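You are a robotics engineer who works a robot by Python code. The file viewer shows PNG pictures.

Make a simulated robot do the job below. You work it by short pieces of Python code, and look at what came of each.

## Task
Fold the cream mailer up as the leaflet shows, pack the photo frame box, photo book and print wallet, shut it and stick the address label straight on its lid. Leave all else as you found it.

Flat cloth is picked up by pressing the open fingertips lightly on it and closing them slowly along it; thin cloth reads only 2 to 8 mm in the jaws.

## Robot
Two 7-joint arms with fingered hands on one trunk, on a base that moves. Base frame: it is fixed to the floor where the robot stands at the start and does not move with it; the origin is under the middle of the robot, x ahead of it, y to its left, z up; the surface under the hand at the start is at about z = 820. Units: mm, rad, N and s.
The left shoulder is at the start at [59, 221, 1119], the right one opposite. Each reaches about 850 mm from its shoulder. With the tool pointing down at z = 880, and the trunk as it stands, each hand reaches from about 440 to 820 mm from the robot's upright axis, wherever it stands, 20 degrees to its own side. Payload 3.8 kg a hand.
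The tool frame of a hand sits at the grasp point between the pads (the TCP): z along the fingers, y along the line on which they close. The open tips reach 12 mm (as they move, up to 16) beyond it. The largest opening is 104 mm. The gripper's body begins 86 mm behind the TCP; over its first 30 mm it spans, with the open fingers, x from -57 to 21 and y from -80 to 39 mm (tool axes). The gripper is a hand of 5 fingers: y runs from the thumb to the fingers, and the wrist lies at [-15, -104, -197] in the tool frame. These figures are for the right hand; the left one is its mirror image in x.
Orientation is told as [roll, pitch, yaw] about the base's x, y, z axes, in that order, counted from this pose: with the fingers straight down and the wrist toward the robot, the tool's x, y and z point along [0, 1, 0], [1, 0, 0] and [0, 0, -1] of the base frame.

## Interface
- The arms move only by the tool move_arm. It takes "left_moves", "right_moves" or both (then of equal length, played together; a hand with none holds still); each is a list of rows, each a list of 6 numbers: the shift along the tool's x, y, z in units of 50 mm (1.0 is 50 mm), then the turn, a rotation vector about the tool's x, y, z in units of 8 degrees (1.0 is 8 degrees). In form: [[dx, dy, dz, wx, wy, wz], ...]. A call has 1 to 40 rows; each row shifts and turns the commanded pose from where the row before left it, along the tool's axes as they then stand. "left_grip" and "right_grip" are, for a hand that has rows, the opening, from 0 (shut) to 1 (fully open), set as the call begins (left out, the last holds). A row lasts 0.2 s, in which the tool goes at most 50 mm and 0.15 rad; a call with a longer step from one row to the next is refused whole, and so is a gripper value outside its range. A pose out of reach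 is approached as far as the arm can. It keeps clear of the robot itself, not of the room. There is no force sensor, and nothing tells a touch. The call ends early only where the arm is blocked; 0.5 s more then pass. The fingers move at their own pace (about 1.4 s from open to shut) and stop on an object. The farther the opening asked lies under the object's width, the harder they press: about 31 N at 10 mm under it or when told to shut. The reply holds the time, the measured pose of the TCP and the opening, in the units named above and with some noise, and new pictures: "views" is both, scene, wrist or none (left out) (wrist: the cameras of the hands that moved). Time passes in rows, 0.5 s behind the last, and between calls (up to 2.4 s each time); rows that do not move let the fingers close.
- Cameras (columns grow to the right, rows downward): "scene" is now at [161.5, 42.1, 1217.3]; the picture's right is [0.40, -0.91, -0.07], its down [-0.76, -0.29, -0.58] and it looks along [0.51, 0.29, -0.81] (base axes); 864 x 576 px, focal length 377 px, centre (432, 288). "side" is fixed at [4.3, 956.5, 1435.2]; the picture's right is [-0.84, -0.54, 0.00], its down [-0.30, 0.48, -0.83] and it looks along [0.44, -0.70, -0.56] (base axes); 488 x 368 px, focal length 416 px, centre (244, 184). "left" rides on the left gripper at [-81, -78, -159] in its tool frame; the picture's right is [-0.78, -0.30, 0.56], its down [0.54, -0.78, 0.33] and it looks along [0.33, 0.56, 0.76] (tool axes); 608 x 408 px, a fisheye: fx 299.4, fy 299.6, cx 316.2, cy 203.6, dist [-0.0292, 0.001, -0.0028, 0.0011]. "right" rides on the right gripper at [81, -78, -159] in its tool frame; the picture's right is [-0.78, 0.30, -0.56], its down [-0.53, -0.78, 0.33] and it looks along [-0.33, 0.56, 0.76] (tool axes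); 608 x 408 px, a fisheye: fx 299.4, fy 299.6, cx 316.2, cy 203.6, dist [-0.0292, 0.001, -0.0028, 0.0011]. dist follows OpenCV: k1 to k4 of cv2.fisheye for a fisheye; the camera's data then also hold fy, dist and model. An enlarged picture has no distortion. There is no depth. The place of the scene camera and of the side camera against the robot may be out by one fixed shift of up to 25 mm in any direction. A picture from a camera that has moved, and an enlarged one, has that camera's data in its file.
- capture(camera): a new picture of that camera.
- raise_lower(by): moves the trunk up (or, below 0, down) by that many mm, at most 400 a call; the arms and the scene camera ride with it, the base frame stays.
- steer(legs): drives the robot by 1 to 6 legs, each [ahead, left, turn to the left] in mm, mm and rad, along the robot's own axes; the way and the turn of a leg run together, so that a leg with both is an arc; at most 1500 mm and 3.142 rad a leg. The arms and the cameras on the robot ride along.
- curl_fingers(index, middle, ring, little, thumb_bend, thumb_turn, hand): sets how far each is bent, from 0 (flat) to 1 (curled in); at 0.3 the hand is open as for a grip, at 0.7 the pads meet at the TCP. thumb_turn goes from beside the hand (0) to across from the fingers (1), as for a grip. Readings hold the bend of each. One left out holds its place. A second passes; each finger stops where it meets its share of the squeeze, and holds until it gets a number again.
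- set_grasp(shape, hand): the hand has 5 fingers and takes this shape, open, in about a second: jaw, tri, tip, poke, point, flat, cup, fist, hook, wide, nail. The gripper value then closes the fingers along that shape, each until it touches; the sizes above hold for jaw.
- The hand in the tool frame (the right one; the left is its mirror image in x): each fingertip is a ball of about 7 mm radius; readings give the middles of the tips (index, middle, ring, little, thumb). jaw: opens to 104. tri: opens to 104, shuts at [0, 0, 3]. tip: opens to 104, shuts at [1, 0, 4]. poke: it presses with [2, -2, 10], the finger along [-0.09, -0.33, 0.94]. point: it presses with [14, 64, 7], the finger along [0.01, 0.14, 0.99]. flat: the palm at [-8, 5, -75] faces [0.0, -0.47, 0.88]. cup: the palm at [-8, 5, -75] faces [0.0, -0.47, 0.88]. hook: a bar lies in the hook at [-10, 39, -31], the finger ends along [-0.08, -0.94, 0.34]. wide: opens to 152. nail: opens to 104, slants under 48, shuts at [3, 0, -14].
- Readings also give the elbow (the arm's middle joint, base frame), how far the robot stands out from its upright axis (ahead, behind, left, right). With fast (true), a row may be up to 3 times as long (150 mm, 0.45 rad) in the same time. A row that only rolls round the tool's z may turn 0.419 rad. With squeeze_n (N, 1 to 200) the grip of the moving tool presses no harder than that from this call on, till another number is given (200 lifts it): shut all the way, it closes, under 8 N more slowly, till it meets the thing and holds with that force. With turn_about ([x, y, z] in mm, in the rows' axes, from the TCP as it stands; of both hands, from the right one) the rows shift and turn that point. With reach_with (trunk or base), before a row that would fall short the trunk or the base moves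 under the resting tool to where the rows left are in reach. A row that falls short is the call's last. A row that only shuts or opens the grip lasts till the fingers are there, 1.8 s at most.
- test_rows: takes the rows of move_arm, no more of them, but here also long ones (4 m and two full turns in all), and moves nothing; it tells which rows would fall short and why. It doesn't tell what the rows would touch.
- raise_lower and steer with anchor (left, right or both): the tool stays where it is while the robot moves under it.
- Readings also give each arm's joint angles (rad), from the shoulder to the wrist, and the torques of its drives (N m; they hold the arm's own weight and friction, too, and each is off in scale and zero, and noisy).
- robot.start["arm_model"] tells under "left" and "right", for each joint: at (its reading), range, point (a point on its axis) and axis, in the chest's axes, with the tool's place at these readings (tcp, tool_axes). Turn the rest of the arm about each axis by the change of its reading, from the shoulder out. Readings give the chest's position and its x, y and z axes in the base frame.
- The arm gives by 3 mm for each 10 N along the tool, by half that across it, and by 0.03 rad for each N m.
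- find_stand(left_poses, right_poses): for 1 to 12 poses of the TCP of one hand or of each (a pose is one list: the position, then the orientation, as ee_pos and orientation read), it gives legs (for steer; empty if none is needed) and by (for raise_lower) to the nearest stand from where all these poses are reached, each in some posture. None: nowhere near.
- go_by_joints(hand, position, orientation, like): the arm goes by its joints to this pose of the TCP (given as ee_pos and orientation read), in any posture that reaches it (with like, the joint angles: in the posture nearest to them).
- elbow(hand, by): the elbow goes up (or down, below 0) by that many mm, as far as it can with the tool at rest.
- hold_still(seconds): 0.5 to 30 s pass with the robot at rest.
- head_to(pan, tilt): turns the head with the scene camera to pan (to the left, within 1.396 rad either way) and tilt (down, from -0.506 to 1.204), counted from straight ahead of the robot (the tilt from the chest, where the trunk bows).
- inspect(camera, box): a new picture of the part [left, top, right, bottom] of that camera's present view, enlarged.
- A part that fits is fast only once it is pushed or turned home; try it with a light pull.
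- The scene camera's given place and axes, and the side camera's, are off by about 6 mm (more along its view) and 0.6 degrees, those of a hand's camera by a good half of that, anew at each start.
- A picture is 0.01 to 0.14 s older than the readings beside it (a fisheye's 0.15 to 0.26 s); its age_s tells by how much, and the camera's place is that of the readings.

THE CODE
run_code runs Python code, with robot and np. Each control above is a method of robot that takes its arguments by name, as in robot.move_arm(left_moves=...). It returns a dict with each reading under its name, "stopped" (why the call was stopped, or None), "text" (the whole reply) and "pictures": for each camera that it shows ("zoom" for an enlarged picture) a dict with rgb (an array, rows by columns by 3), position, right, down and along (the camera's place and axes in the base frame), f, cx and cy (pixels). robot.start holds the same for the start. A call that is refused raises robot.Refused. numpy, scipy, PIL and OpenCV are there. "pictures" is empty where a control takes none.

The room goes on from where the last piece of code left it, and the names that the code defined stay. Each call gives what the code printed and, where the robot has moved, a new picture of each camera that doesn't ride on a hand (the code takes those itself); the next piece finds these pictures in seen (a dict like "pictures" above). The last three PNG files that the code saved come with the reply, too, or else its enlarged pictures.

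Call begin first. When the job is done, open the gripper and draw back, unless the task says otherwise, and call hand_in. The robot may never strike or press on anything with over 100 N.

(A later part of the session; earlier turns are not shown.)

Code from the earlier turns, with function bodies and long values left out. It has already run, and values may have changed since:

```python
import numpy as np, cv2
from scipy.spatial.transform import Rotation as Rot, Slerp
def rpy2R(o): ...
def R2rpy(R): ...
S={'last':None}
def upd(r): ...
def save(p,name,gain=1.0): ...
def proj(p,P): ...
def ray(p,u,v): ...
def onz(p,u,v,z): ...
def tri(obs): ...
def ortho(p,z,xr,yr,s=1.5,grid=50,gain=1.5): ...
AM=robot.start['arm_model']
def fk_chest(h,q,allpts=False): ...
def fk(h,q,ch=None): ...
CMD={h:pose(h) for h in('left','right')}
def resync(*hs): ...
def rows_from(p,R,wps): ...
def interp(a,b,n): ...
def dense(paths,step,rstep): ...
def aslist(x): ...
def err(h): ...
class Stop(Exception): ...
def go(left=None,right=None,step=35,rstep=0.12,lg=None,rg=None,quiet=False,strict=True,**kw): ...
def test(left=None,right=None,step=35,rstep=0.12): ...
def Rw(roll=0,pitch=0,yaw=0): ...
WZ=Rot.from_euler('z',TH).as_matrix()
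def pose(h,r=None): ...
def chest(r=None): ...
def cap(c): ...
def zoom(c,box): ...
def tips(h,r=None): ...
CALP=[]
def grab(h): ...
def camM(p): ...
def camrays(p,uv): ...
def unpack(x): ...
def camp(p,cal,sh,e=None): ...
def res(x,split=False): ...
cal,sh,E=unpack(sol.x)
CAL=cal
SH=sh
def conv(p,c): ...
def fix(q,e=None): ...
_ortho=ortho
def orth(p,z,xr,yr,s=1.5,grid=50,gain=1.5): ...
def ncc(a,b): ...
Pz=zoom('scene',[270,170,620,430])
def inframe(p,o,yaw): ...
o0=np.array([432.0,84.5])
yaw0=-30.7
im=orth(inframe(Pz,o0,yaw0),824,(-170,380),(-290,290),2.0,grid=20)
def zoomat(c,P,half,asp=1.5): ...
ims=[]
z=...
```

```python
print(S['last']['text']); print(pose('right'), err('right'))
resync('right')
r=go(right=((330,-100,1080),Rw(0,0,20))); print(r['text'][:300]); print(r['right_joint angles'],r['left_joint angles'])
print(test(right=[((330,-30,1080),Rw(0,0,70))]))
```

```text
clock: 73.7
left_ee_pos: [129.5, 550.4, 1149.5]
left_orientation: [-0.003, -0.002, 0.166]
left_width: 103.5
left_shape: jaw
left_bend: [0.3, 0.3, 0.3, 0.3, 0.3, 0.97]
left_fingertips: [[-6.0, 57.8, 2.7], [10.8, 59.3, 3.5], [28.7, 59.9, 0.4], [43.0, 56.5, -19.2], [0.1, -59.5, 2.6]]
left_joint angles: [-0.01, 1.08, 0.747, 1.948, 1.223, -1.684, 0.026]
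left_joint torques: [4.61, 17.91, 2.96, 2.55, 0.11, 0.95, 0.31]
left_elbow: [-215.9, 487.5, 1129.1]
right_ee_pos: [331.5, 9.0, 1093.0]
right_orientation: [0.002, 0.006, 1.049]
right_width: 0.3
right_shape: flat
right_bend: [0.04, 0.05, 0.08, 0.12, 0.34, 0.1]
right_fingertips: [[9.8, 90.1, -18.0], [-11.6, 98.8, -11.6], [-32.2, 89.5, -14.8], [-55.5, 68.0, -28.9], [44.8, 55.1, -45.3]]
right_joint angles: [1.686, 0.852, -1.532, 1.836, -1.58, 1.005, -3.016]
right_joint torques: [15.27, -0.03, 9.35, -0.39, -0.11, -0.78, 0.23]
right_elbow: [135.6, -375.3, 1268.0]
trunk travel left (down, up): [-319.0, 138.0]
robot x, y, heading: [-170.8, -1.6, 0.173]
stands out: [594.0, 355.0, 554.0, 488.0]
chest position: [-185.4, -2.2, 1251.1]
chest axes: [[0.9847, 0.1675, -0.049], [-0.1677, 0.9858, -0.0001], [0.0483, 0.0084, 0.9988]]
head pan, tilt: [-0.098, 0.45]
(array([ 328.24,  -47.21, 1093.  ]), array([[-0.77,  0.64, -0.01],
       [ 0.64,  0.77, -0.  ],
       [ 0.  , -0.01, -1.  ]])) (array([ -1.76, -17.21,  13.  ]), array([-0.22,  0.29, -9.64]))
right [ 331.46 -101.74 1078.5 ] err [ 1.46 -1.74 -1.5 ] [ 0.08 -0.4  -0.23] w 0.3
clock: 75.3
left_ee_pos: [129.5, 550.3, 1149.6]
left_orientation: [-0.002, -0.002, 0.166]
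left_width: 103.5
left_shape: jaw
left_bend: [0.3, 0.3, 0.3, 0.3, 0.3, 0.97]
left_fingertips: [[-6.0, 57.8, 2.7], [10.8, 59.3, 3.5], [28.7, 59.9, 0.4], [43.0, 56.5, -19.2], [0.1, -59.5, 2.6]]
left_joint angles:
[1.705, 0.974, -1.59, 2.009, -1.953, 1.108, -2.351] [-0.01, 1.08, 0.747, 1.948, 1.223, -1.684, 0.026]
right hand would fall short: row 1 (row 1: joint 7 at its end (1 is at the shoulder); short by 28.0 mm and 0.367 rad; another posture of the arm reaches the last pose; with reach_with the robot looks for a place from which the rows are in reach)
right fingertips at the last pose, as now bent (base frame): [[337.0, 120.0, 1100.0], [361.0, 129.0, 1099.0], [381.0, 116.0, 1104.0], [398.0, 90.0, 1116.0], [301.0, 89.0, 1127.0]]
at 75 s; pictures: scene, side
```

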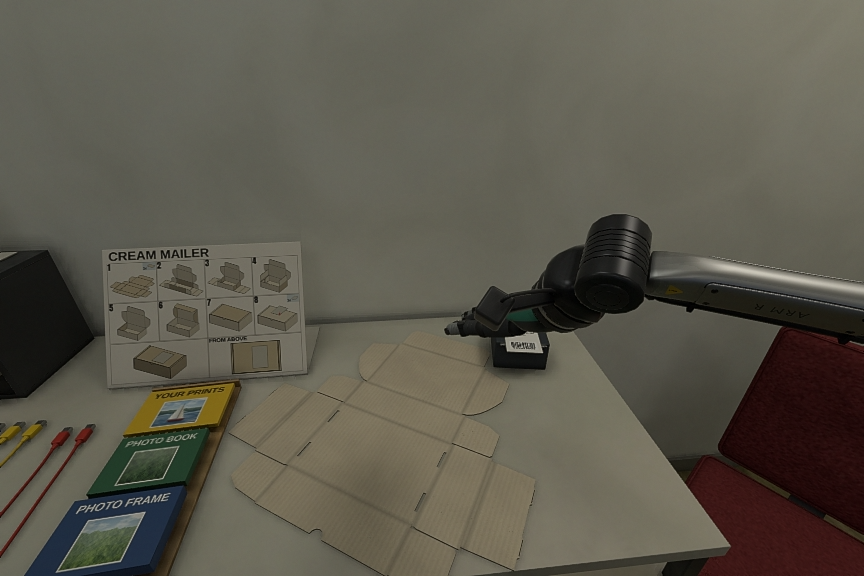

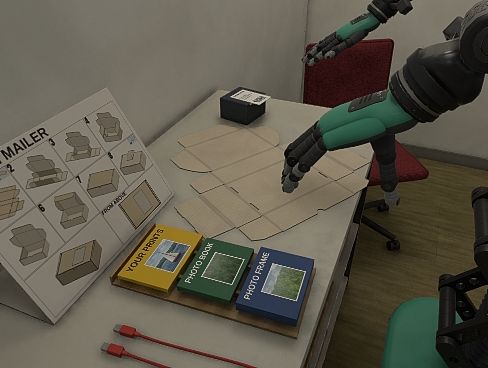

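```python
def ik(h,p,R,q0,ch=None,wq=0.02,iters=80):
    q=np.array(q0,float); lo,hi=np.array(AM[h]['range']).T; qn=q.copy()
    for i in range(iters):
        P,Rt,pts,axs=fk(h,q,ch)
        e=np.concatenate([(p-P)/300,Rot.from_matrix(R@Rt.T).as_rotvec()])
        if np.abs(e).max()<2e-4: break
        J=np.vstack([np.cross(axs,P-pts).T/300,axs.T])
        dq=J.T@np.linalg.solve(J@J.T+1e-3*np.eye(6),e)
        q=np.clip(q+dq*min(1,0.4/max(1e-9,np.abs(dq).max())),lo+0.02,hi-0.02)
    return q,np.abs(e).max(),pts
def iks(h,p,R,n=40,ch=None):
    rng=np.random.default_rng(0); lo,hi=np.array(AM[h]['range']).T; out=[]
    for k in range(n):
        q,e,pts=ik(h,np.asarray(p,float),R,lo+(hi-lo)*rng.random(7),ch)
        if e<1e-3: out.append((np.minimum(q-lo,hi-q).min(),q,pts[3]))
    return sorted(out,key=lambda x:-x[0])
def gbj(h,p,R,like=None):
    kw={} if like is None else {'like':[float(x) for x in like]}
    r=upd(robot.go_by_joints(hand=h,position=[float(x) for x in WZ@np.asarray(p,float)],orientation=[float(x) for x in R2rpy(WZ@R)],**kw))
    CMD[h]=(np.asarray(p,float),R); print(r['stopped'],h,pose(h)[0],*err(h),r[h+'_joint angles']); return r
for yaw in(0,45,90):
    print('yaw',yaw)
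    for m,q,el in iks('right',(350,-80,880),Rw(0,0,yaw))[:5]: print(' ',round(m,2),q,el)
for yaw in(0,-45,-90):
    print('L yaw',yaw)
    for m,q,el in iks('left',(350,80,880),Rw(0,0,yaw))[:5]: print(' ',round(m,2),q,el)
print(chest())
```

```text
yaw 0
  0.73 [ 0.91  0.69 -1.22  1.78  0.46 -1.22  1.11] [  47.2  -357.08 1099.3 ]
  0.68 [ 0.57  0.51 -0.79  1.78  0.27 -1.33  0.81] [   6.39 -316.58 1029.93]
  0.64 [ 0.41  0.32 -0.55  1.78  0.11 -1.37  0.6 ] [ -20.86 -270.25  994.48]
  0.39 [ 1.52  0.68 -1.95  1.78 -2.47  0.99 -1.64] [  97.66 -355.46 1214.24]
  0.34 [ 1.33  0.72 -1.73  1.78 -2.53  1.07 -1.76] [  83.6  -363.56 1177.85]
yaw 45
  0.86 [ 0.81  0.73 -1.01  1.65  1.03 -0.93 -0.05] [  29.25 -369.46 1091.83]
  0.44 [ 0.36  0.04 -0.11  1.65  0.46 -1.43 -0.62] [ -26.26 -199.5   980.49]
  0.11 [ 0.35 -0.04 -0.04  1.65 -2.75  1.46  2.46] [ -27.73 -178.38  980.11]
  0.02 [ 0.35 -0.15  0.05  1.65 -2.84  1.5   2.37] [ -28.51 -149.54  982.82]
  0.02 [ 1.93  0.52 -2.55  1.65 -1.61  0.13 -2.74] [ 112.43 -323.29 1307.27]
yaw 90
  0.8 [ 0.99  0.59 -1.07  1.26 -1.51  1.21  1.99] [  72.7  -332.9  1109.66]
  0.74 [ 0.93  0.55 -0.95  1.26  1.54 -1.27 -1.15] [  67.75 -325.4  1095.45]
  0.67 [ 0.85  0.5  -0.81  1.26  1.43 -1.34 -1.15] [  61.97 -313.78 1078.9 ]
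  0.62 [ 0.81  0.46 -0.72  1.26 -1.78  1.39  1.98] [  58.62 -305.37 1069.37]
  0.61 [ 0.8   0.45 -0.7   1.26 -1.8   1.4   1.98] [  57.58 -302.36 1066.36]
L yaw 0
  0.67 [ 0.81  0.49 -1.1   1.71  0.33 -1.33  1.06] [  54.1   362.61 1063.48]
  0.65 [ 0.74  0.45 -1.01  1.71  0.27 -1.36  0.99] [  43.1   353.02 1047.27]
  0.46 [ 0.37  0.06 -0.5   1.71 -0.1  -1.4   0.51] [-26.   254.13 980.26]
  0.45 [ 1.59  0.48 -2.04  1.71 -2.41  1.01 -1.51] [ 127.32  362.15 1229.17]
  0.35 [ 1.36  0.55 -1.76  1.71 -2.52  1.13 -1.68] [ 110.56  378.41 1176.68]
L yaw -45
  0.89 [ 0.83  0.59 -1.04  1.62  0.91 -0.97  0.06] [  48.74  392.04 1078.66]
  0.29 [ 0.37 -0.11 -0.14  1.62  0.31 -1.42 -0.59] [-25.1  213.09 983.16]
  0.1 [ 1.15  0.68 -1.46  1.62 -2.09  0.77 -2.9 ] [  77.75  410.56 1141.86]
  0.07 [ 1.1   0.67 -1.39  1.62 -2.11  0.8  -2.93] [  73.33  409.29 1131.49]
  0.02 [ 0.36 -0.12 -0.14  1.62 -2.84  1.42  2.54] [-25.41 211.01 983.32]
L yaw -90
  0.79 [ 0.96  0.45 -1.01  1.23  1.5  -1.22 -1.06] [  83.33  354.19 1094.45]
  0.72 [ 0.89  0.41 -0.89  1.23 -1.74  1.28  2.08] [  76.9   343.91 1079.34]
  0.71 [ 0.89  0.4  -0.87  1.23 -1.76  1.29  2.07] [  76.07  342.39 1077.45]
  0.7 [ 0.87  0.39 -0.84  1.23  1.36 -1.31 -1.07] [  74.63  339.73 1074.24]
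  0.63 [ 0.81  0.33 -0.72  1.23 -1.88  1.38  2.05] [  68.38  326.5  1060.81]
(array([-183.12,   29.1 , 1251.1 ]), array([[ 1.  ,  0.  ,  0.05],
       [-0.  ,  1.  ,  0.  ],
       [-0.05, -0.  ,  1.  ]]))
at 75 s; pictures: none, as the robot has not moved
```

```python
def go(left=None,right=None,step=35,rstep=0.12,lg=None,rg=None,quiet=False,strict=True,check=True,**kw):
    paths={h:aslist(x) for h,x in(('left',left),('right',right)) if x is not None}
    d=dense(paths,step,rstep); n=len(next(iter(d.values())))
    for i in range(0,n,40):
        args={}
        for h in d: args[h+'_moves']=rows_from(*CMD[h],d[h][i:i+40])
        if check and max(np.abs(np.array(a)).sum() for a in args.values())>0.5:
            t=robot.test_rows(**args)['text']
            if 'every row is in reach' not in t: print(t.split('fingertips')[0][:600]); raise Stop('not in reach (nothing moved in this chunk)')
        if lg is not None: args['left_grip']=lg
        if rg is not None: args['right_grip']=rg
        r=upd(robot.move_arm(**args,**kw))
        for h in d: CMD[h]=d[h][min(i+40,n)-1]
        extra=[l for l in r['text'].split('\n') if l.split(':')[0] not in r and l.strip()]
        if extra: print('TEXT:',extra)
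        if r['stopped'] or any('short' in l for l in extra):
            print('STOPPED:',r['stopped'])
            for h in d: print(h,'at',pose(h)[0],'err',*err(h))
            resync(*d.keys())
            if strict: raise Stop(r['stopped'])
            return r
    if not quiet:
        for h in d: print(h,pose(h)[0],'err',*err(h),'w',r[h+'_width'])
    return r
upd(robot.set_grasp(shape='jaw',hand='right'))
p=np.array([300,-220,1100.]); R=Rw(0,0,10)
q,e,_=ik('right',p,R,[0.7,0.7,-0.8,1.9,0.8,-1.4,0.5]); print(q,e)
gbj('right',p,R,q)
upd(robot.head_to(pan=0,tilt=0.75))
Pz=zoom('scene',[480,150,640,260]); save(Pz,'a.png',1.6)
Pw=cap('scene')
half=[(-152,0),(-152,121),(-148,167),(-135,195),(-82,195),(-77,203),(-74,274),(-58,277),(58,277),(74,274),(77,203),(82,195),(133,195),(147,170),(151,121),(153,112),(170,143),(218,176),(278,176),(299,112),(305,107),(355,107),(372,90),(372,0)]
OUT=np.array(half+[(u,-v) for u,v in half[::-1]],float)
def place(pts,o,yaw):
    c,s=np.cos(np.radians(yaw)),np.sin(np.radians(yaw)); pts=np.asarray(pts,float); return pts[...,:2]@np.array([[c,s],[-s,c]])+np.asarray(o)[:2]
im=orth(Pw,823,(130,850),(-470,560),1.2)
path=[(o0,yaw0),((410,75),-22),((380,45),-12),((335,5),0)]
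for (o,y),c in zip(path,[(255,0,0),(0,160,0),(0,0,255),(255,0,255)]):
    w=place(OUT,o,y); cv2.polylines(im,[np.stack([(560-w[:,1])*1.2,(850-w[:,0])*1.2],1).astype(np.int32)],True,c,1)
save(im,'b.png')
```

```text
[ 0.76  1.08 -0.44  2.14  1.05 -1.5   0.55] 1.5801387148779723e-06
None right [ 298.36 -219.54 1100.7 ] [-1.64  0.46  0.7 ] [ 0.02 -0.11  0.08] [0.775, 1.082, -0.442, 2.135, 1.063, -1.501, 0.552]
at 83 s; pictures: scene, side, a.png, b.png
```

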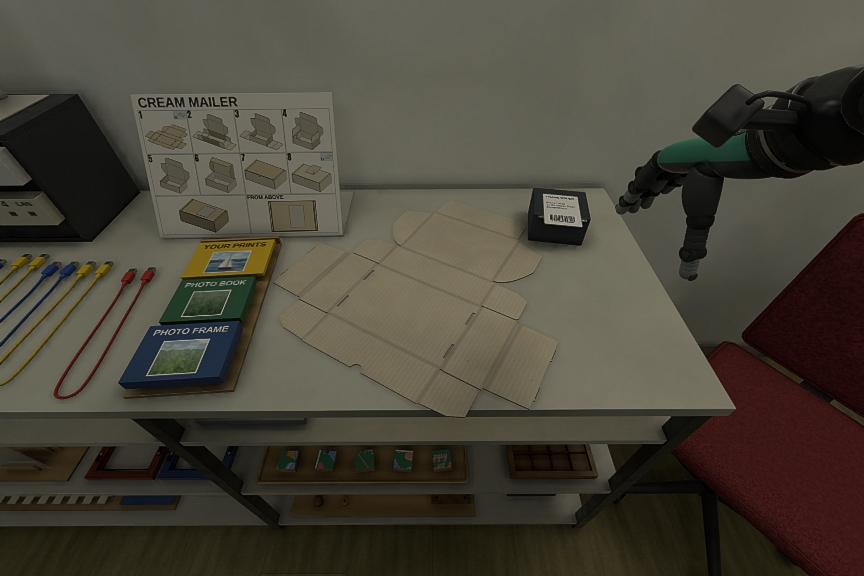

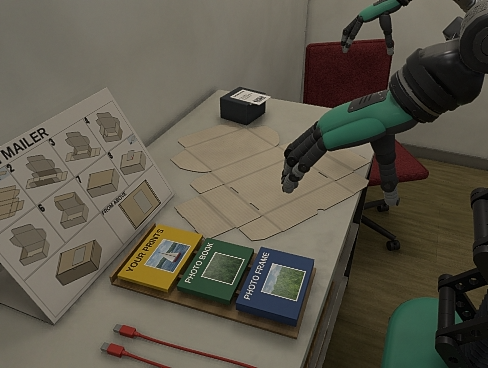

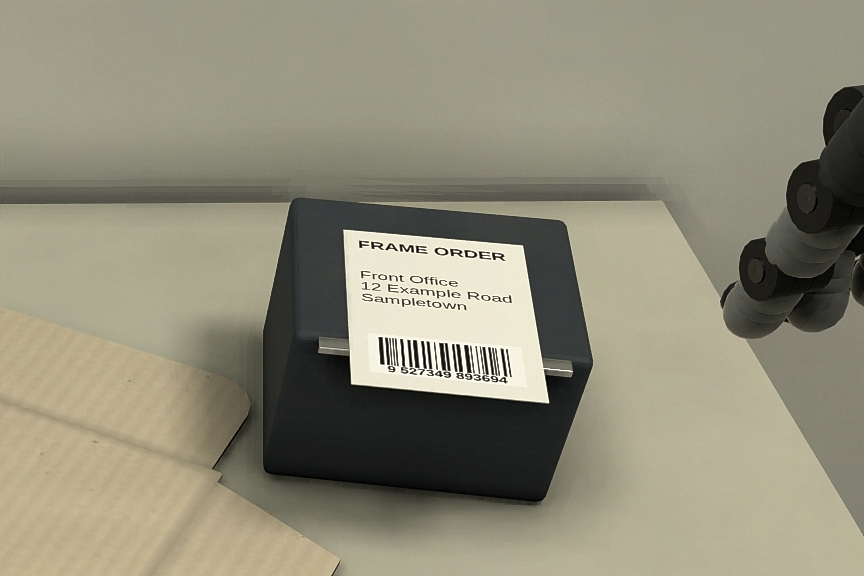

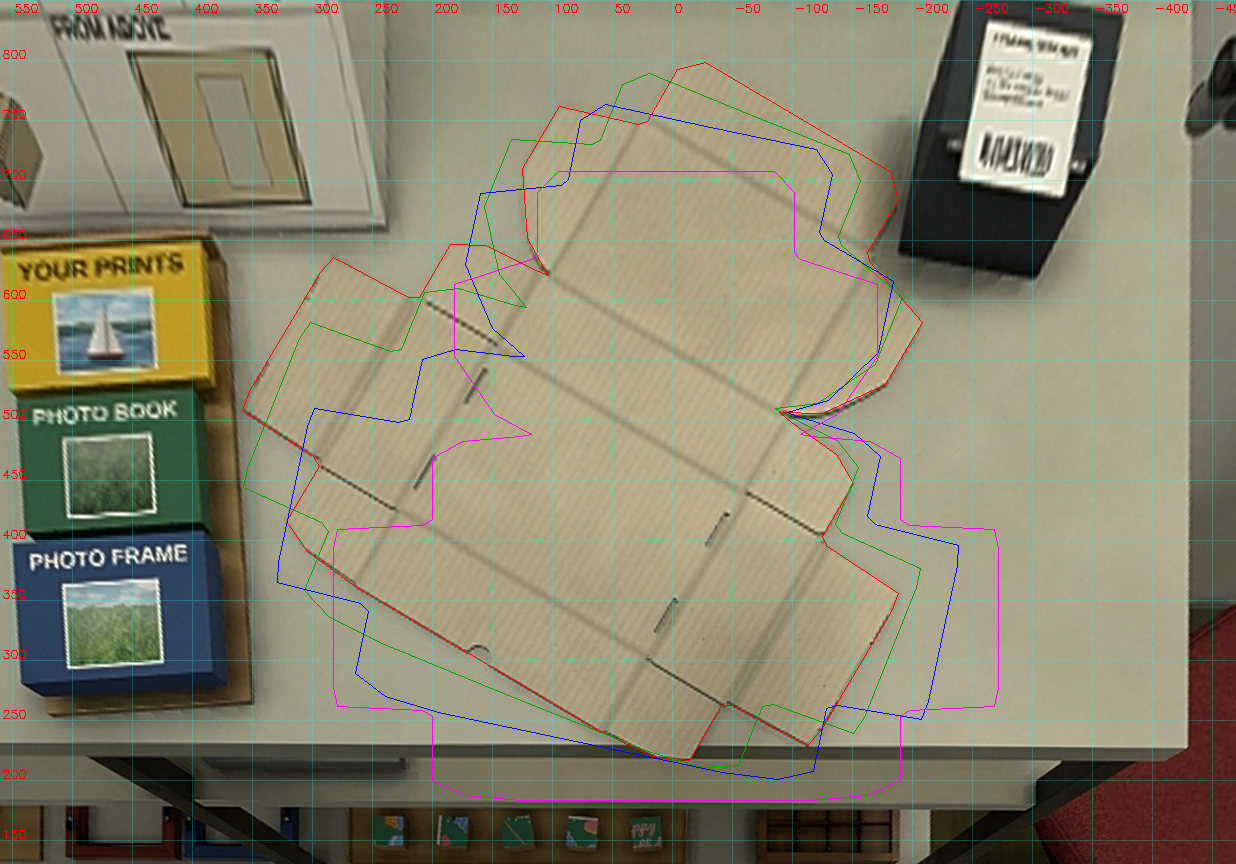

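```python
def wrench(h,r0,r1=None,at=None):
    r1=r1 or S['last']; P,R,pts,axs=fk(h,r1[h+'_joint angles'],chest(r1))
    P=P if at is None else at
    J=np.cross(axs,(P-pts)/1000)  # 7x3
    dt=np.array(r1[h+'_joint torques'])-np.array(r0[h+'_joint torques'])
    w=np.array([.3,.3,.5,.5,1,1,1.]) 
    return -np.linalg.lstsq(J*w[:,None],dt*w,rcond=None)[0]   # force on the hand
def still(t=0.5): return upd(robot.hold_still(seconds=t))
go(left=[((330,250,1020),Rw(0,0,-40)),((432,84,900),Rw(0,0,-60))])
go(left=((432,84,842),Rw(0,0,-60)),step=20); r0=still()
for z in np.arange(840,829,-1.5):
    r=go(left=((432,84,z),None),quiet=True); T=tips('left')
    F=wrench('left',r0); print(z,pose('left')[0],T[:,2],F,r['left_joint torques'])
    if F[2]>8: break
```

```text
left [431.05  83.58 903.3 ] err [-0.95 -0.42  3.3 ] [ 0.09  0.18 -0.5 ] w 103.5
left [432.01  83.82 844.4 ] err [ 0.01 -0.18  2.4 ] [-0.01  0.13 -0.39] w 103.5
840.0 [430.95  82.99 840.5 ] [837.64 836.8  839.86 859.44 838.08] [-0.59  0.96  0.74] [12.13, -1.18, 1.82, 7.54, 0.42, 0.76, 0.33]
838.5 [430.24  81.79 839.8 ] [836.93 836.12 839.22 858.83 837.38] [-0.45  1.18  0.71] [11.9, -1.25, 1.87, 7.63, 0.51, 0.76, 0.31]
837.0 [431.42  83.92 838.2 ] [835.34 834.5  837.56 857.14 835.78] [-0.18  0.98  0.72] [12.07, -1.43, 1.87, 7.33, 0.5, 0.66, 0.31]
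835.5 [430.96  84.2  837.4 ] [834.54 833.7  836.76 856.34 834.98] [-0.97  1.28  1.29] [12.15, -1.31, 1.77, 7.25, 0.5, 0.82, 0.29]
834.0 [431.61  83.89 835.1 ] [832.24 831.4  834.46 854.04 832.68] [-0.58  1.32  1.17] [11.58, -1.24, 1.83, 7.55, 0.5, 0.77, 0.3]
832.5 [431.36  81.8  835.4 ] [832.64 831.84 834.94 854.54 832.86] [-0.94  1.29  2.77] [11.3, -1.29, 1.56, 6.6, 0.44, 0.71, 0.29]
831.0 [431.64  81.65 834.9 ] [832.26 831.46 834.56 854.16 832.24] [-0.84  1.05  4.53] [10.25, -1.09, 1.33, 5.72, 0.33, 0.55, 0.3]
829.5 [431.84  83.44 833.7 ] [831.4  830.63 833.75 853.34 830.68] [-0.99  1.25  5.66] [9.84, -1.22, 1.06, 5.3, 0.26, 0.49, 0.28]
at 96 s; pictures: scene, side
```

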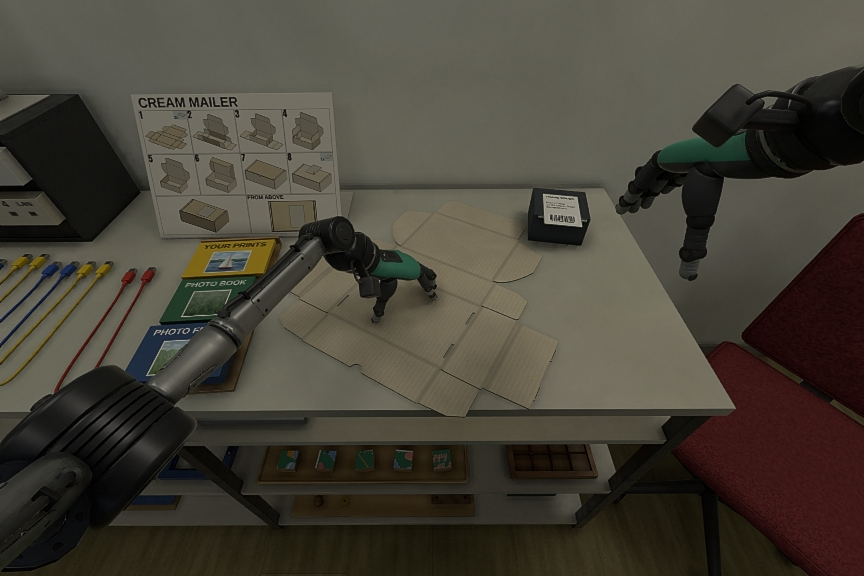

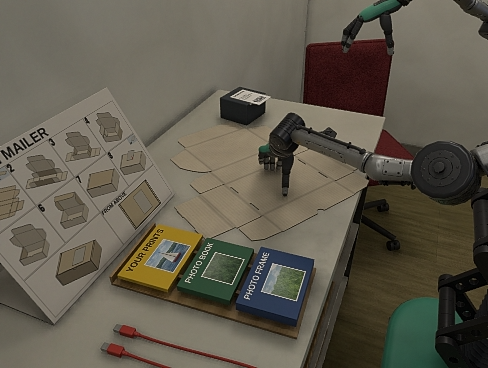

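```python
go(left=[((420,77,829),Rw(0,0,-56)),((403,64,829),Rw(0,0,-51))],step=5,rstep=0.025)
def overlay(p,o,yaw,xr=(130,850),yr=(-400,480),s=1.2,z=824):
    im=orth(p,z,xr,yr,s); w=place(OUT,o,yaw)
    cv2.polylines(im,[np.stack([(yr[1]-w[:,1])*s,(xr[1]-w[:,0])*s],1).astype(np.int32)],True,(255,0,0),1); return im
save(overlay(cap('scene'),(403,64.5),-21.7),'a.png'); print(wrench('left',r0))
```

```text
left [404.78  62.32 833.6 ] err [ 1.78 -1.68  4.6 ] [-0.22 -0.55  0.18] w 104.0
[1.57 0.69 5.84]
at 101 s; pictures: scene, side, a.png
```

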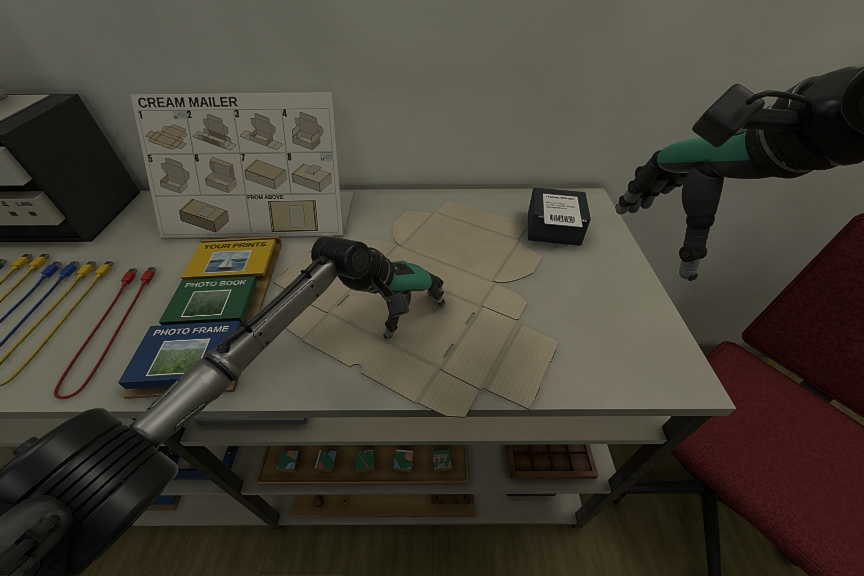

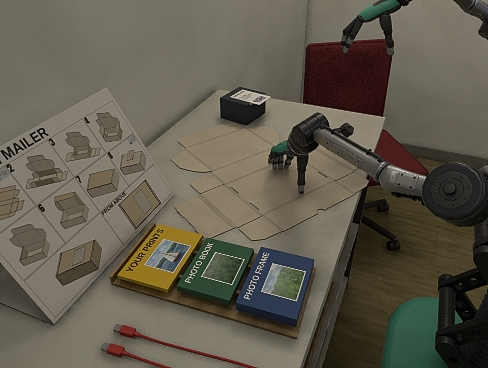

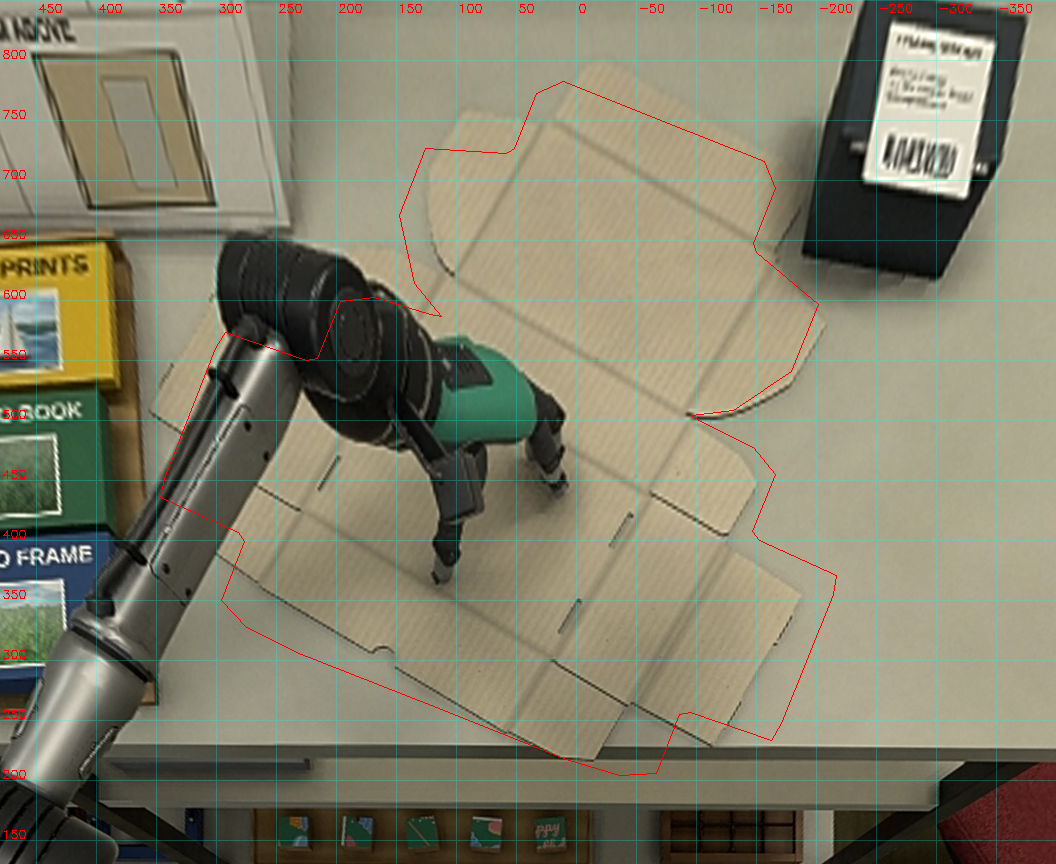

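```python
go(left=((403,110,930),Rw(0,0,-45)))
upd(robot.set_grasp(shape='flat',hand='left')); upd(robot.set_grasp(shape='flat',hand='right'))
for h in('left','right'):
    r=upd(robot.curl_fingers(index=0.12,middle=0.06,ring=0.10,hand=h)); print(r[h+'_bend'],r[h+'_fingertips'])
def at(c,X,R): return (np.asarray(X,float)-R@np.asarray(c,float),R)
def B(o,yaw,u,v,z): return np.append(place((u,v),o,yaw),z)
cL=np.array(r['left_fingertips'][1]); cR=np.array(r['right_fingertips'][1])
def two(o,yaw,zl,zr=None): return dict(left=at(cL,B(o,yaw,10,95,zl),Rw(0,0,yaw-10)),right=at(cR,B(o,yaw,10,-95,zl if zr is None else zr),Rw(0,0,yaw+40)))
go(**two(o0,yaw0,900)); go(**two(o0,yaw0,838),step=20); r0=still()
print(tips('left')[:,2],tips('right')[:,2])
```

```text
left [401.57 109.84 933.6 ] err [-1.43 -0.16  3.6 ] [-0.28 -0.12 -0.26] w 103.6
[0.13, 0.06, 0.1, 0.03, 0.32, 0.0] [[-9.2, 80.7, -8.8], [10.7, 98.3, -11.6], [31.4, 85.1, -13.5], [54.5, 73.1, -33.1], [-40.9, 57.2, -47.0]]
[0.13, 0.06, 0.1, 0.0, 0.33, 0.05] [[9.6, 79.7, -9.1], [-10.6, 98.2, -13.0], [-30.3, 86.2, -13.5], [-55.1, 74.2, -35.9], [42.2, 55.4, -47.2]]
left [407.33 216.1  889.5 ] err [-0.27 -0.97  1.1 ] [-0.2  -0.05 -0.5 ] w 40.1
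right [294.71  -5.54 885.6 ] err [ 1.24  2.16 -1.4 ] [-0.24  0.02 -0.08] w 40.4
left [407.45 216.79 827.3 ] err [-0.15 -0.28  0.9 ] [-0.25  0.06 -0.04] w 40.1
right [294.61  -8.47 824.2 ] err [ 1.14 -0.77 -0.8 ] [-0.24  0.02 -0.08] w 40.4
[834.8  837.55 839.34 858.83 873.08] [832.88 837.34 837.93 860.45 871.38]
at 112 s; pictures: scene, side
```

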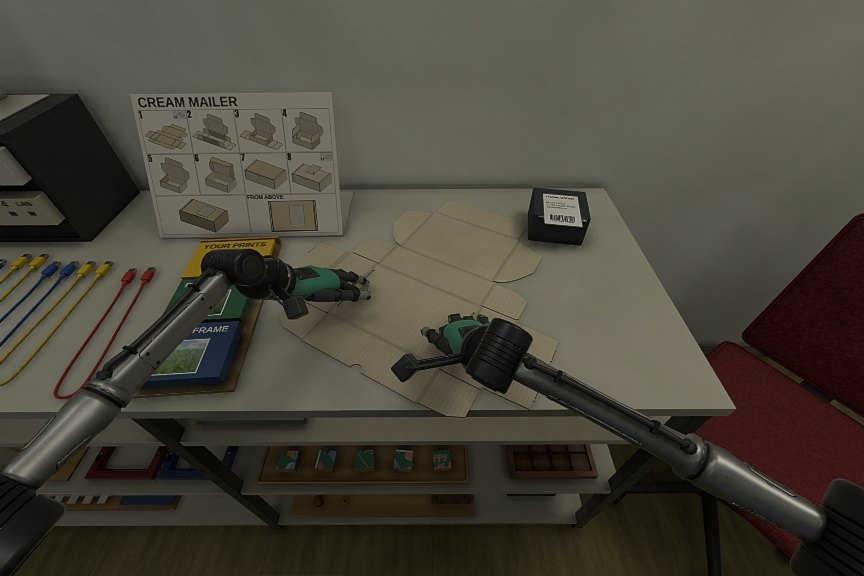

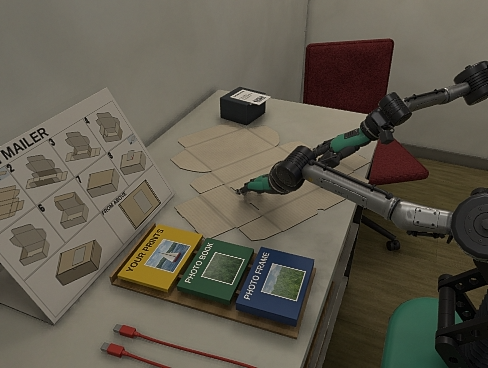

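```python
for z in(834,831,828):
    r=go(**two(o0,yaw0,z,z+2),quiet=True); print(z,wrench('left',r0),wrench('right',r0),tips('left')[:3,2],tips('right')[:3,2])
def twopath(L,z,zr=None):
    d=[two(o,y,z,zr) for o,y in L]; return dict(left=[x['left'] for x in d],right=[x['right'] for x in d])
go(**twopath([((420,77),-26.5),((403,64),-21.7)],828,830),step=5,rstep=0.025)
print(wrench('left',r0),wrench('right',r0))
save(overlay(cap('scene'),(403,64.5),-21.7),'a.png')
```

```text
834 [-0.47  1.03  0.87] [-0.1  -0.39 -0.18] [832.4  835.15 836.94] [831.68 836.14 836.73]
831 [-0.94  0.59  1.73] [-0.44 -0.52  0.73] [828.8  831.55 833.34] [828.78 833.24 833.83]
828 [-0.24  0.73  1.33] [-0.75 -0.38  1.45] [829.59 830.05 831.83] [828.76 829.93 830.48]
left [358.29 191.04 818.2 ] err [ 0.13 -0.08  1.8 ] [-0.12  0.14 -0.39] w 39.6
right [280.92 -49.24 817.5 ] err [ 0.32 -0.5   0.5 ] [ 0.07 -0.04 -0.19] w 39.6
[-0.89  0.78  2.02] [-1.01  0.65  2.26]
at 118 s; pictures: scene, side, a.png
```

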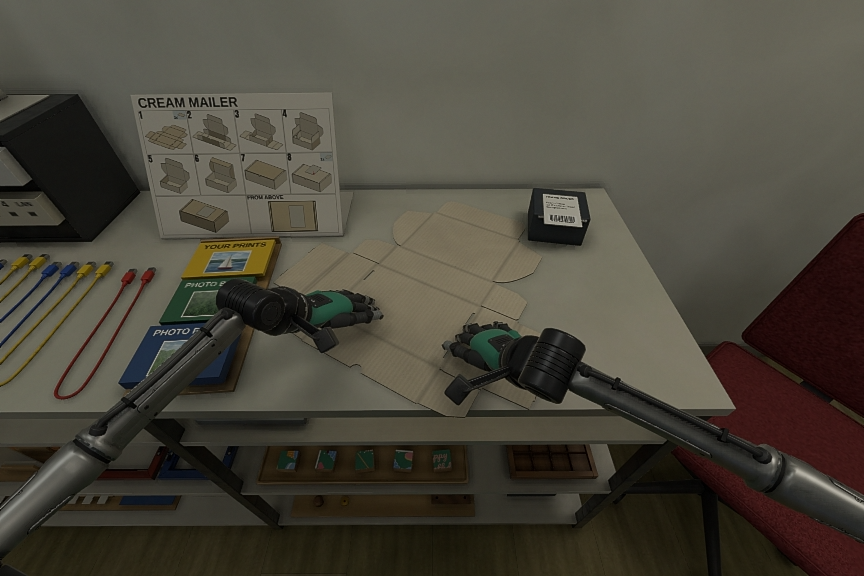

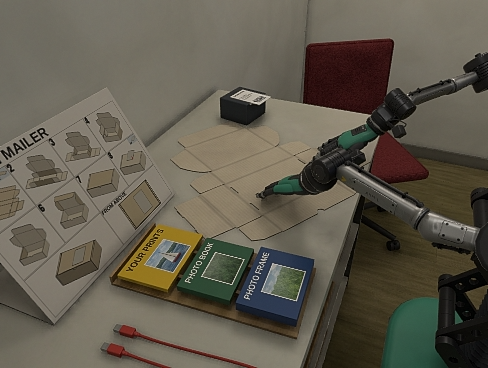

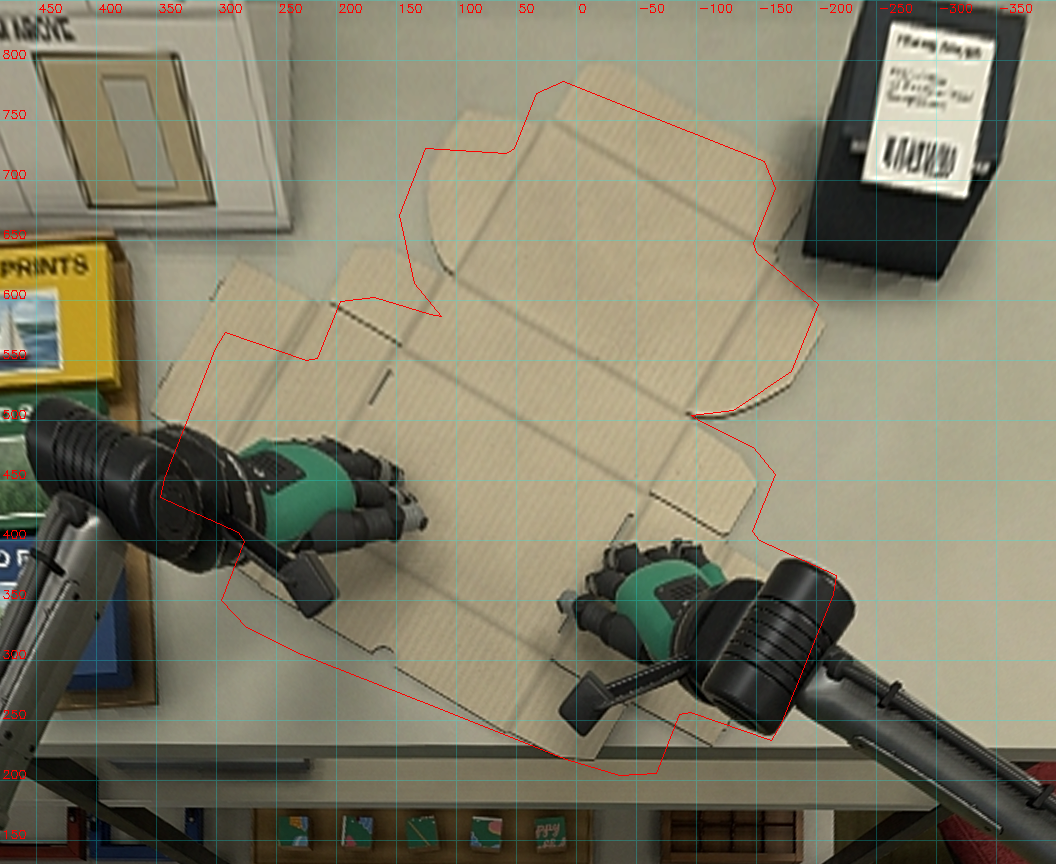

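```python
go(**two((403,64),-21.7,845)); go(**two(o0,yaw0,845)); go(**two(o0,yaw0,838)); r0=still()
for z in(828,824,820,816):
    r=go(**two(o0,yaw0,z,z+1),quiet=True); FL,FR=wrench('left',r0),wrench('right',r0); print(z,FL,FR,tips('left')[:,2],tips('right')[:,2],r['left_bend'])
    if min(FL[2],FR[2])>7: break
zp=z
go(**twopath([((424,79.5),-28)],zp,zp+1),step=3,rstep=0.02)
print(wrench('left',r0),wrench('right',r0))
save(overlay(cap('scene'),(424,79.5),-28),'a.png')
```

```text
left [356.82 193.12 835.3 ] err [-1.34  2.    1.9 ] [-0.12  0.14 -0.16] w 39.1
right [280.18 -49.41 831.7 ] err [-0.42 -0.68 -0.3 ] [ 0.05  0.02 -0.19] w 40.7
left [405.96 216.95 836.6 ] err [-1.64 -0.12  3.2 ] [ 0.04  0.04 -0.44] w 39.1
right [292.45  -8.09 831.7 ] err [-1.03 -0.39 -0.3 ] [ 0.23  0.04 -0.08] w 40.7
left [407.86 215.61 828.  ] err [ 0.26 -1.46  1.6 ] [ 0.11  0.13 -0.44] w 39.1
right [292.65  -9.25 824.8 ] err [-0.82 -1.55 -0.2 ] [ 0.23  0.04 -0.08] w 40.7
828 [-0.95  0.33  1.45] [-0.4  -0.11  2.55] [829.12 829.3  831.31 852.92 864.84] [829.52 830.16 832.26 853.73 865.12] [0.11, 0.06, 0.1, 0.0, 0.33, 0.05]
824 [ 0.2  -0.8   2.12] [-0.31 -1.11  6.75] [830.44 828.78 829.59 851.12 863.03] [828.89 829.38 831.26 852.47 864.13] [0.1, 0.05, 0.1, 0.0, 0.33, 0.05]
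820 [ 2.76 -3.3   6.87] [ 0.55 -0.25  8.36] [827.76 828.25 831.42 852.84 864.12] [827.63 829.5  829.06 850.43 861.92] [0.12, 0.07, 0.1, 0.0, 0.33, 0.05]
816 [-1.21 -1.76 10.  ] [-0.24 -0.01 12.36] [826.67 831.35 828.3  848.62 860.08] [830.22 827.02 827.31 850.16 860.77] [0.11, 0.03, 0.1, 0.0, 0.33, 0.05]
left [395.79 209.76 814.8 ] err [ 2.41 -1.01 10.4 ] [-1.03 -1.88  0.19] w 37.4
right [291.39 -15.42 809.3 ] err [1.42 3.7  5.3 ] [ 0.5  -2.    0.95] w 40.3
[ 6.24 -4.73  9.13] [2.11 4.3  8.37]
at 126 s; pictures: scene, side, a.png
```

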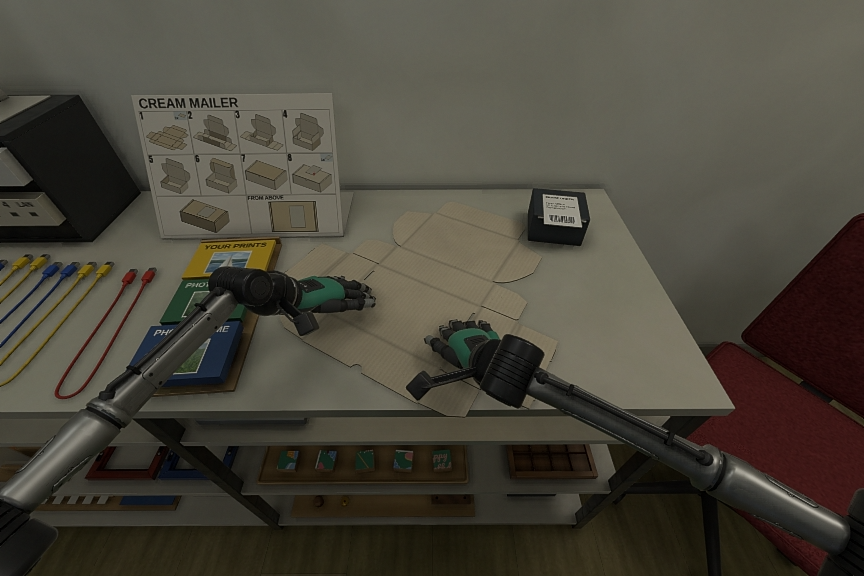

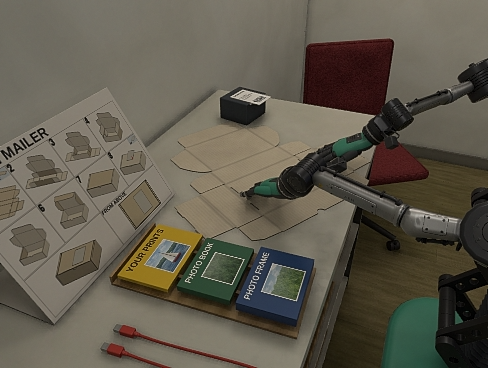

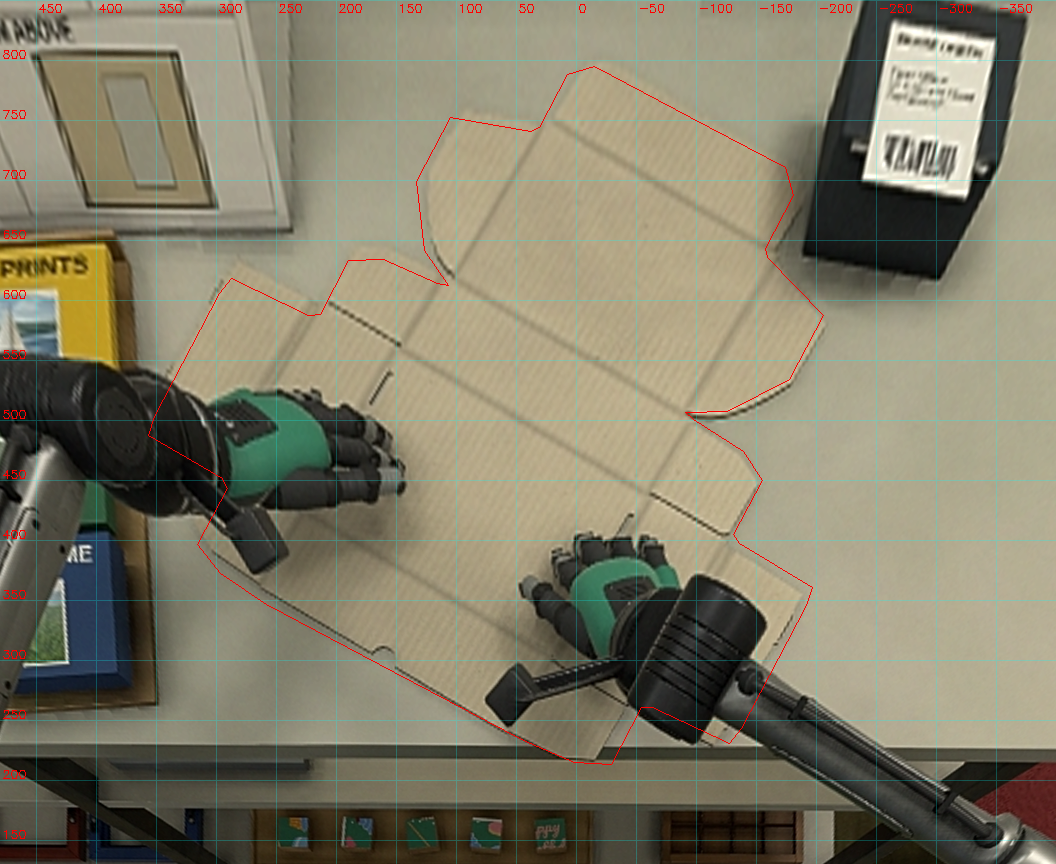

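```python
go(**twopath([((412,71),-24.5)],zp,zp+1),step=3,rstep=0.02)
print(wrench('left',r0),wrench('right',r0))
save(overlay(cap('scene'),o0,yaw0),'a.png')
```

```text
left [375.94 200.49 812.8 ] err [2.51 0.33 8.4 ] [-1.09 -1.4   0.52] w 38.7
right [287.22 -31.45 811.7 ] err [2.98 4.18 7.7 ] [ 0.65 -2.5   0.71] w 40.4
[ 4.07 -1.2   8.05] [4.77 4.73 9.82]
at 128 s; pictures: scene, side, a.png
```

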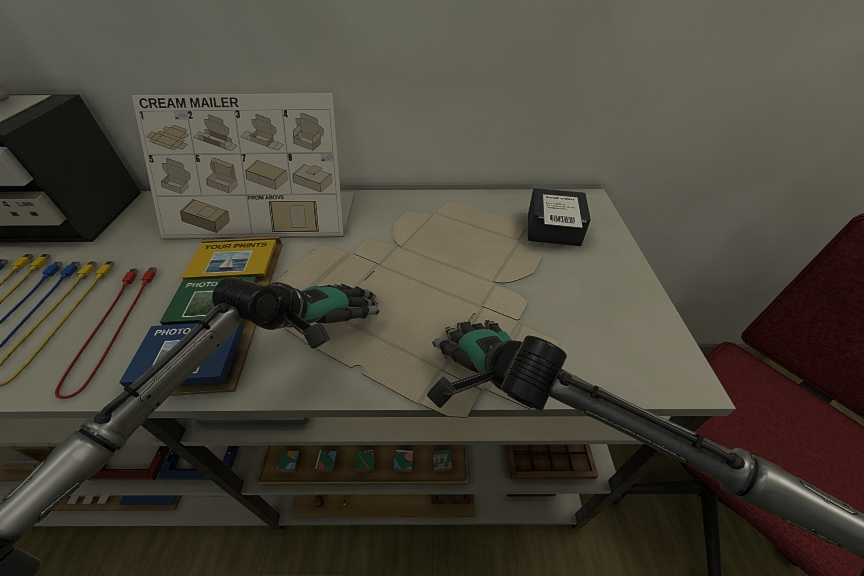

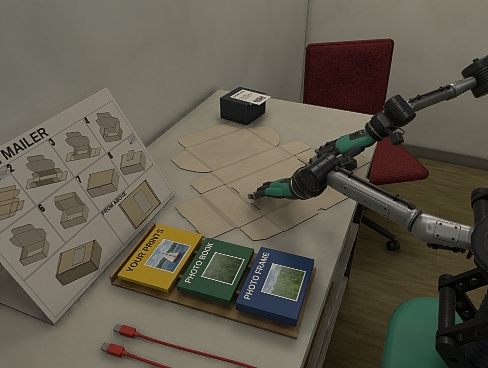

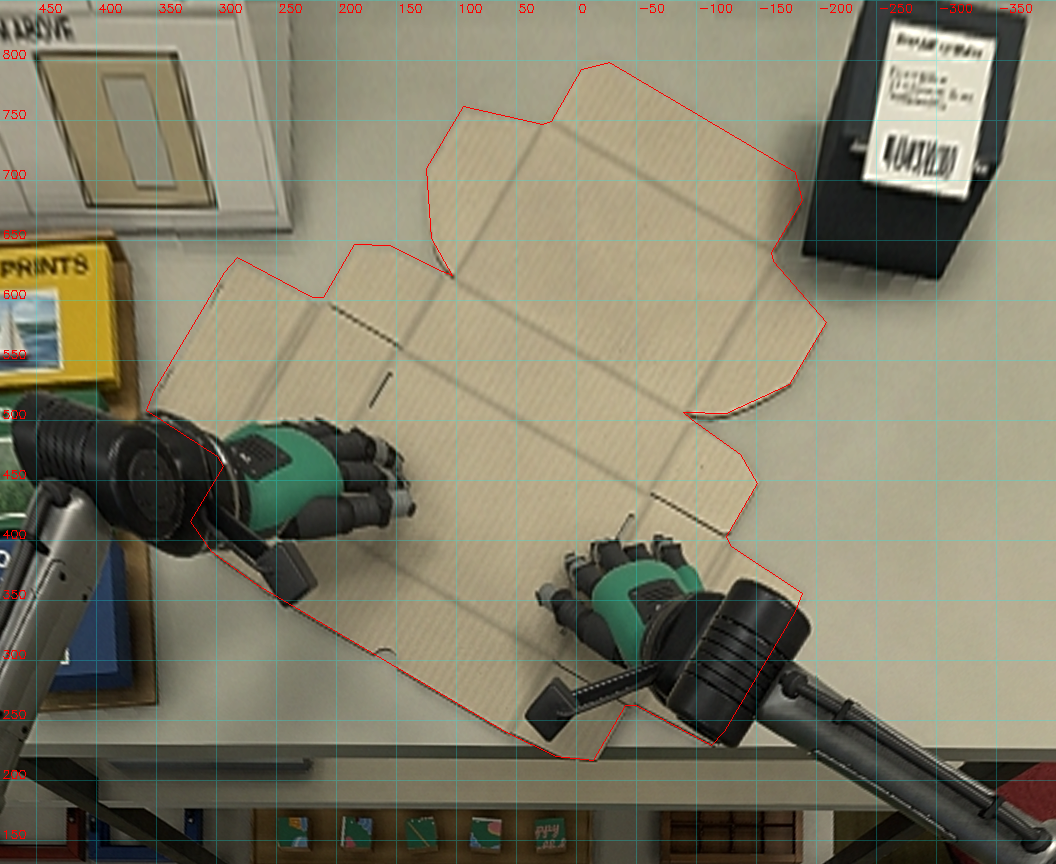

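```python
go(**two((412,71),-24.5,920))
upd(robot.set_grasp(shape='poke',hand='left')); r=upd(robot.set_grasp(shape='poke',hand='right')); r=still()
pkL=np.array(r['left_fingertips'][0]); pkR=np.array(r['right_fingertips'][0]); print(r['left_fingertips'],r['right_fingertips'])
PIV=np.array([525,-135.])
go(left=at(pkL,B(o0,yaw0,95,235,900),Rw(0,0,-35)),right=at(pkR,(525,-135,900),Rw(0,0,15)))
go(left=at(pkL,B(o0,yaw0,95,235,840),Rw(0,0,-35)),right=at(pkR,(525,-135,840),Rw(0,0,15)),step=20)
def press(h,F=3,dz=1.5,maxd=20,d=(0,0,-1),verbose=True):
    d=np.array(d,float); r0=still(); p0,R=CMD[h]
    for k in range(1,int(maxd/dz)+1):
        go(**{h:(p0+d*dz*k,R)},quiet=True); f=wrench(h,r0)
        if verbose: print(h,round(dz*k,1),'tip',tips(h)[0],'F',f)
        if -f@d>F: return True
    return False
press('right',5); press('left',2)
save(zoomat('scene',tips('left')[0],80),'a.png',1.5); save(zoomat('scene',tips('right')[0],80),'b.png',1.5)
```

```text
left [372.88 201.01 909.2 ] err [-0.54  0.85  0.8 ] [ 0.07  0.09 -0.22] w 38.1
right [284.03 -35.87 904.9 ] err [-0.22 -0.25 -2.1 ] [ 0.21 -0.12  0.14] w 40.6
[[-3.1, 0.0, 3.3], [8.8, -3.7, -47.1], [24.6, -6.8, -55.8], [37.2, -8.6, -61.7], [-5.4, -3.0, -40.9]] [[1.9, 1.3, 3.3], [-9.2, -4.5, -47.9], [-25.2, -7.3, -54.8], [-36.2, -8.5, -61.5], [7.3, -3.0, -40.0]]
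left hand would fall short: row 6, 7, 8 (row 6: the arm is stretched; short by 32.0 mm and 0.0 rad; the last pose is in reach with the trunk moved by -300.0 mm; with reach_with the robot looks for a place from which the rows are in reach)
left 
Traceback (most recent call last):
  File "code25", line 6, in <module>
    go(left=at(pkL,B(o0,yaw0,95,235,900),Rw(0,0,-35)),right=at(pkR,(525,-135,900),Rw(0,0,15)))
    ~~^^^^^^^^^^^^^^^^^^^^^^^^^^^^^^^^^^^^^^^^^^^^^^^^^^^^^^^^^^^^^^^^^^^^^^^^^^^^^^^^^^^^^^^^
  File "code18", line 10, in go
    if 'every row is in reach' not in t: print(t.split('fingertips')[0][:600]); raise Stop('not in reach (nothing moved in this chunk)')
                                                                                ^^^^^^^^^^^^^^^^^^^^^^^^^^^^^^^^^^^^^^^^^^^^^^^^^^^^^^^^
Stop: not in reach (nothing moved in this chunk)
at 132 s; pictures: scene, side
```

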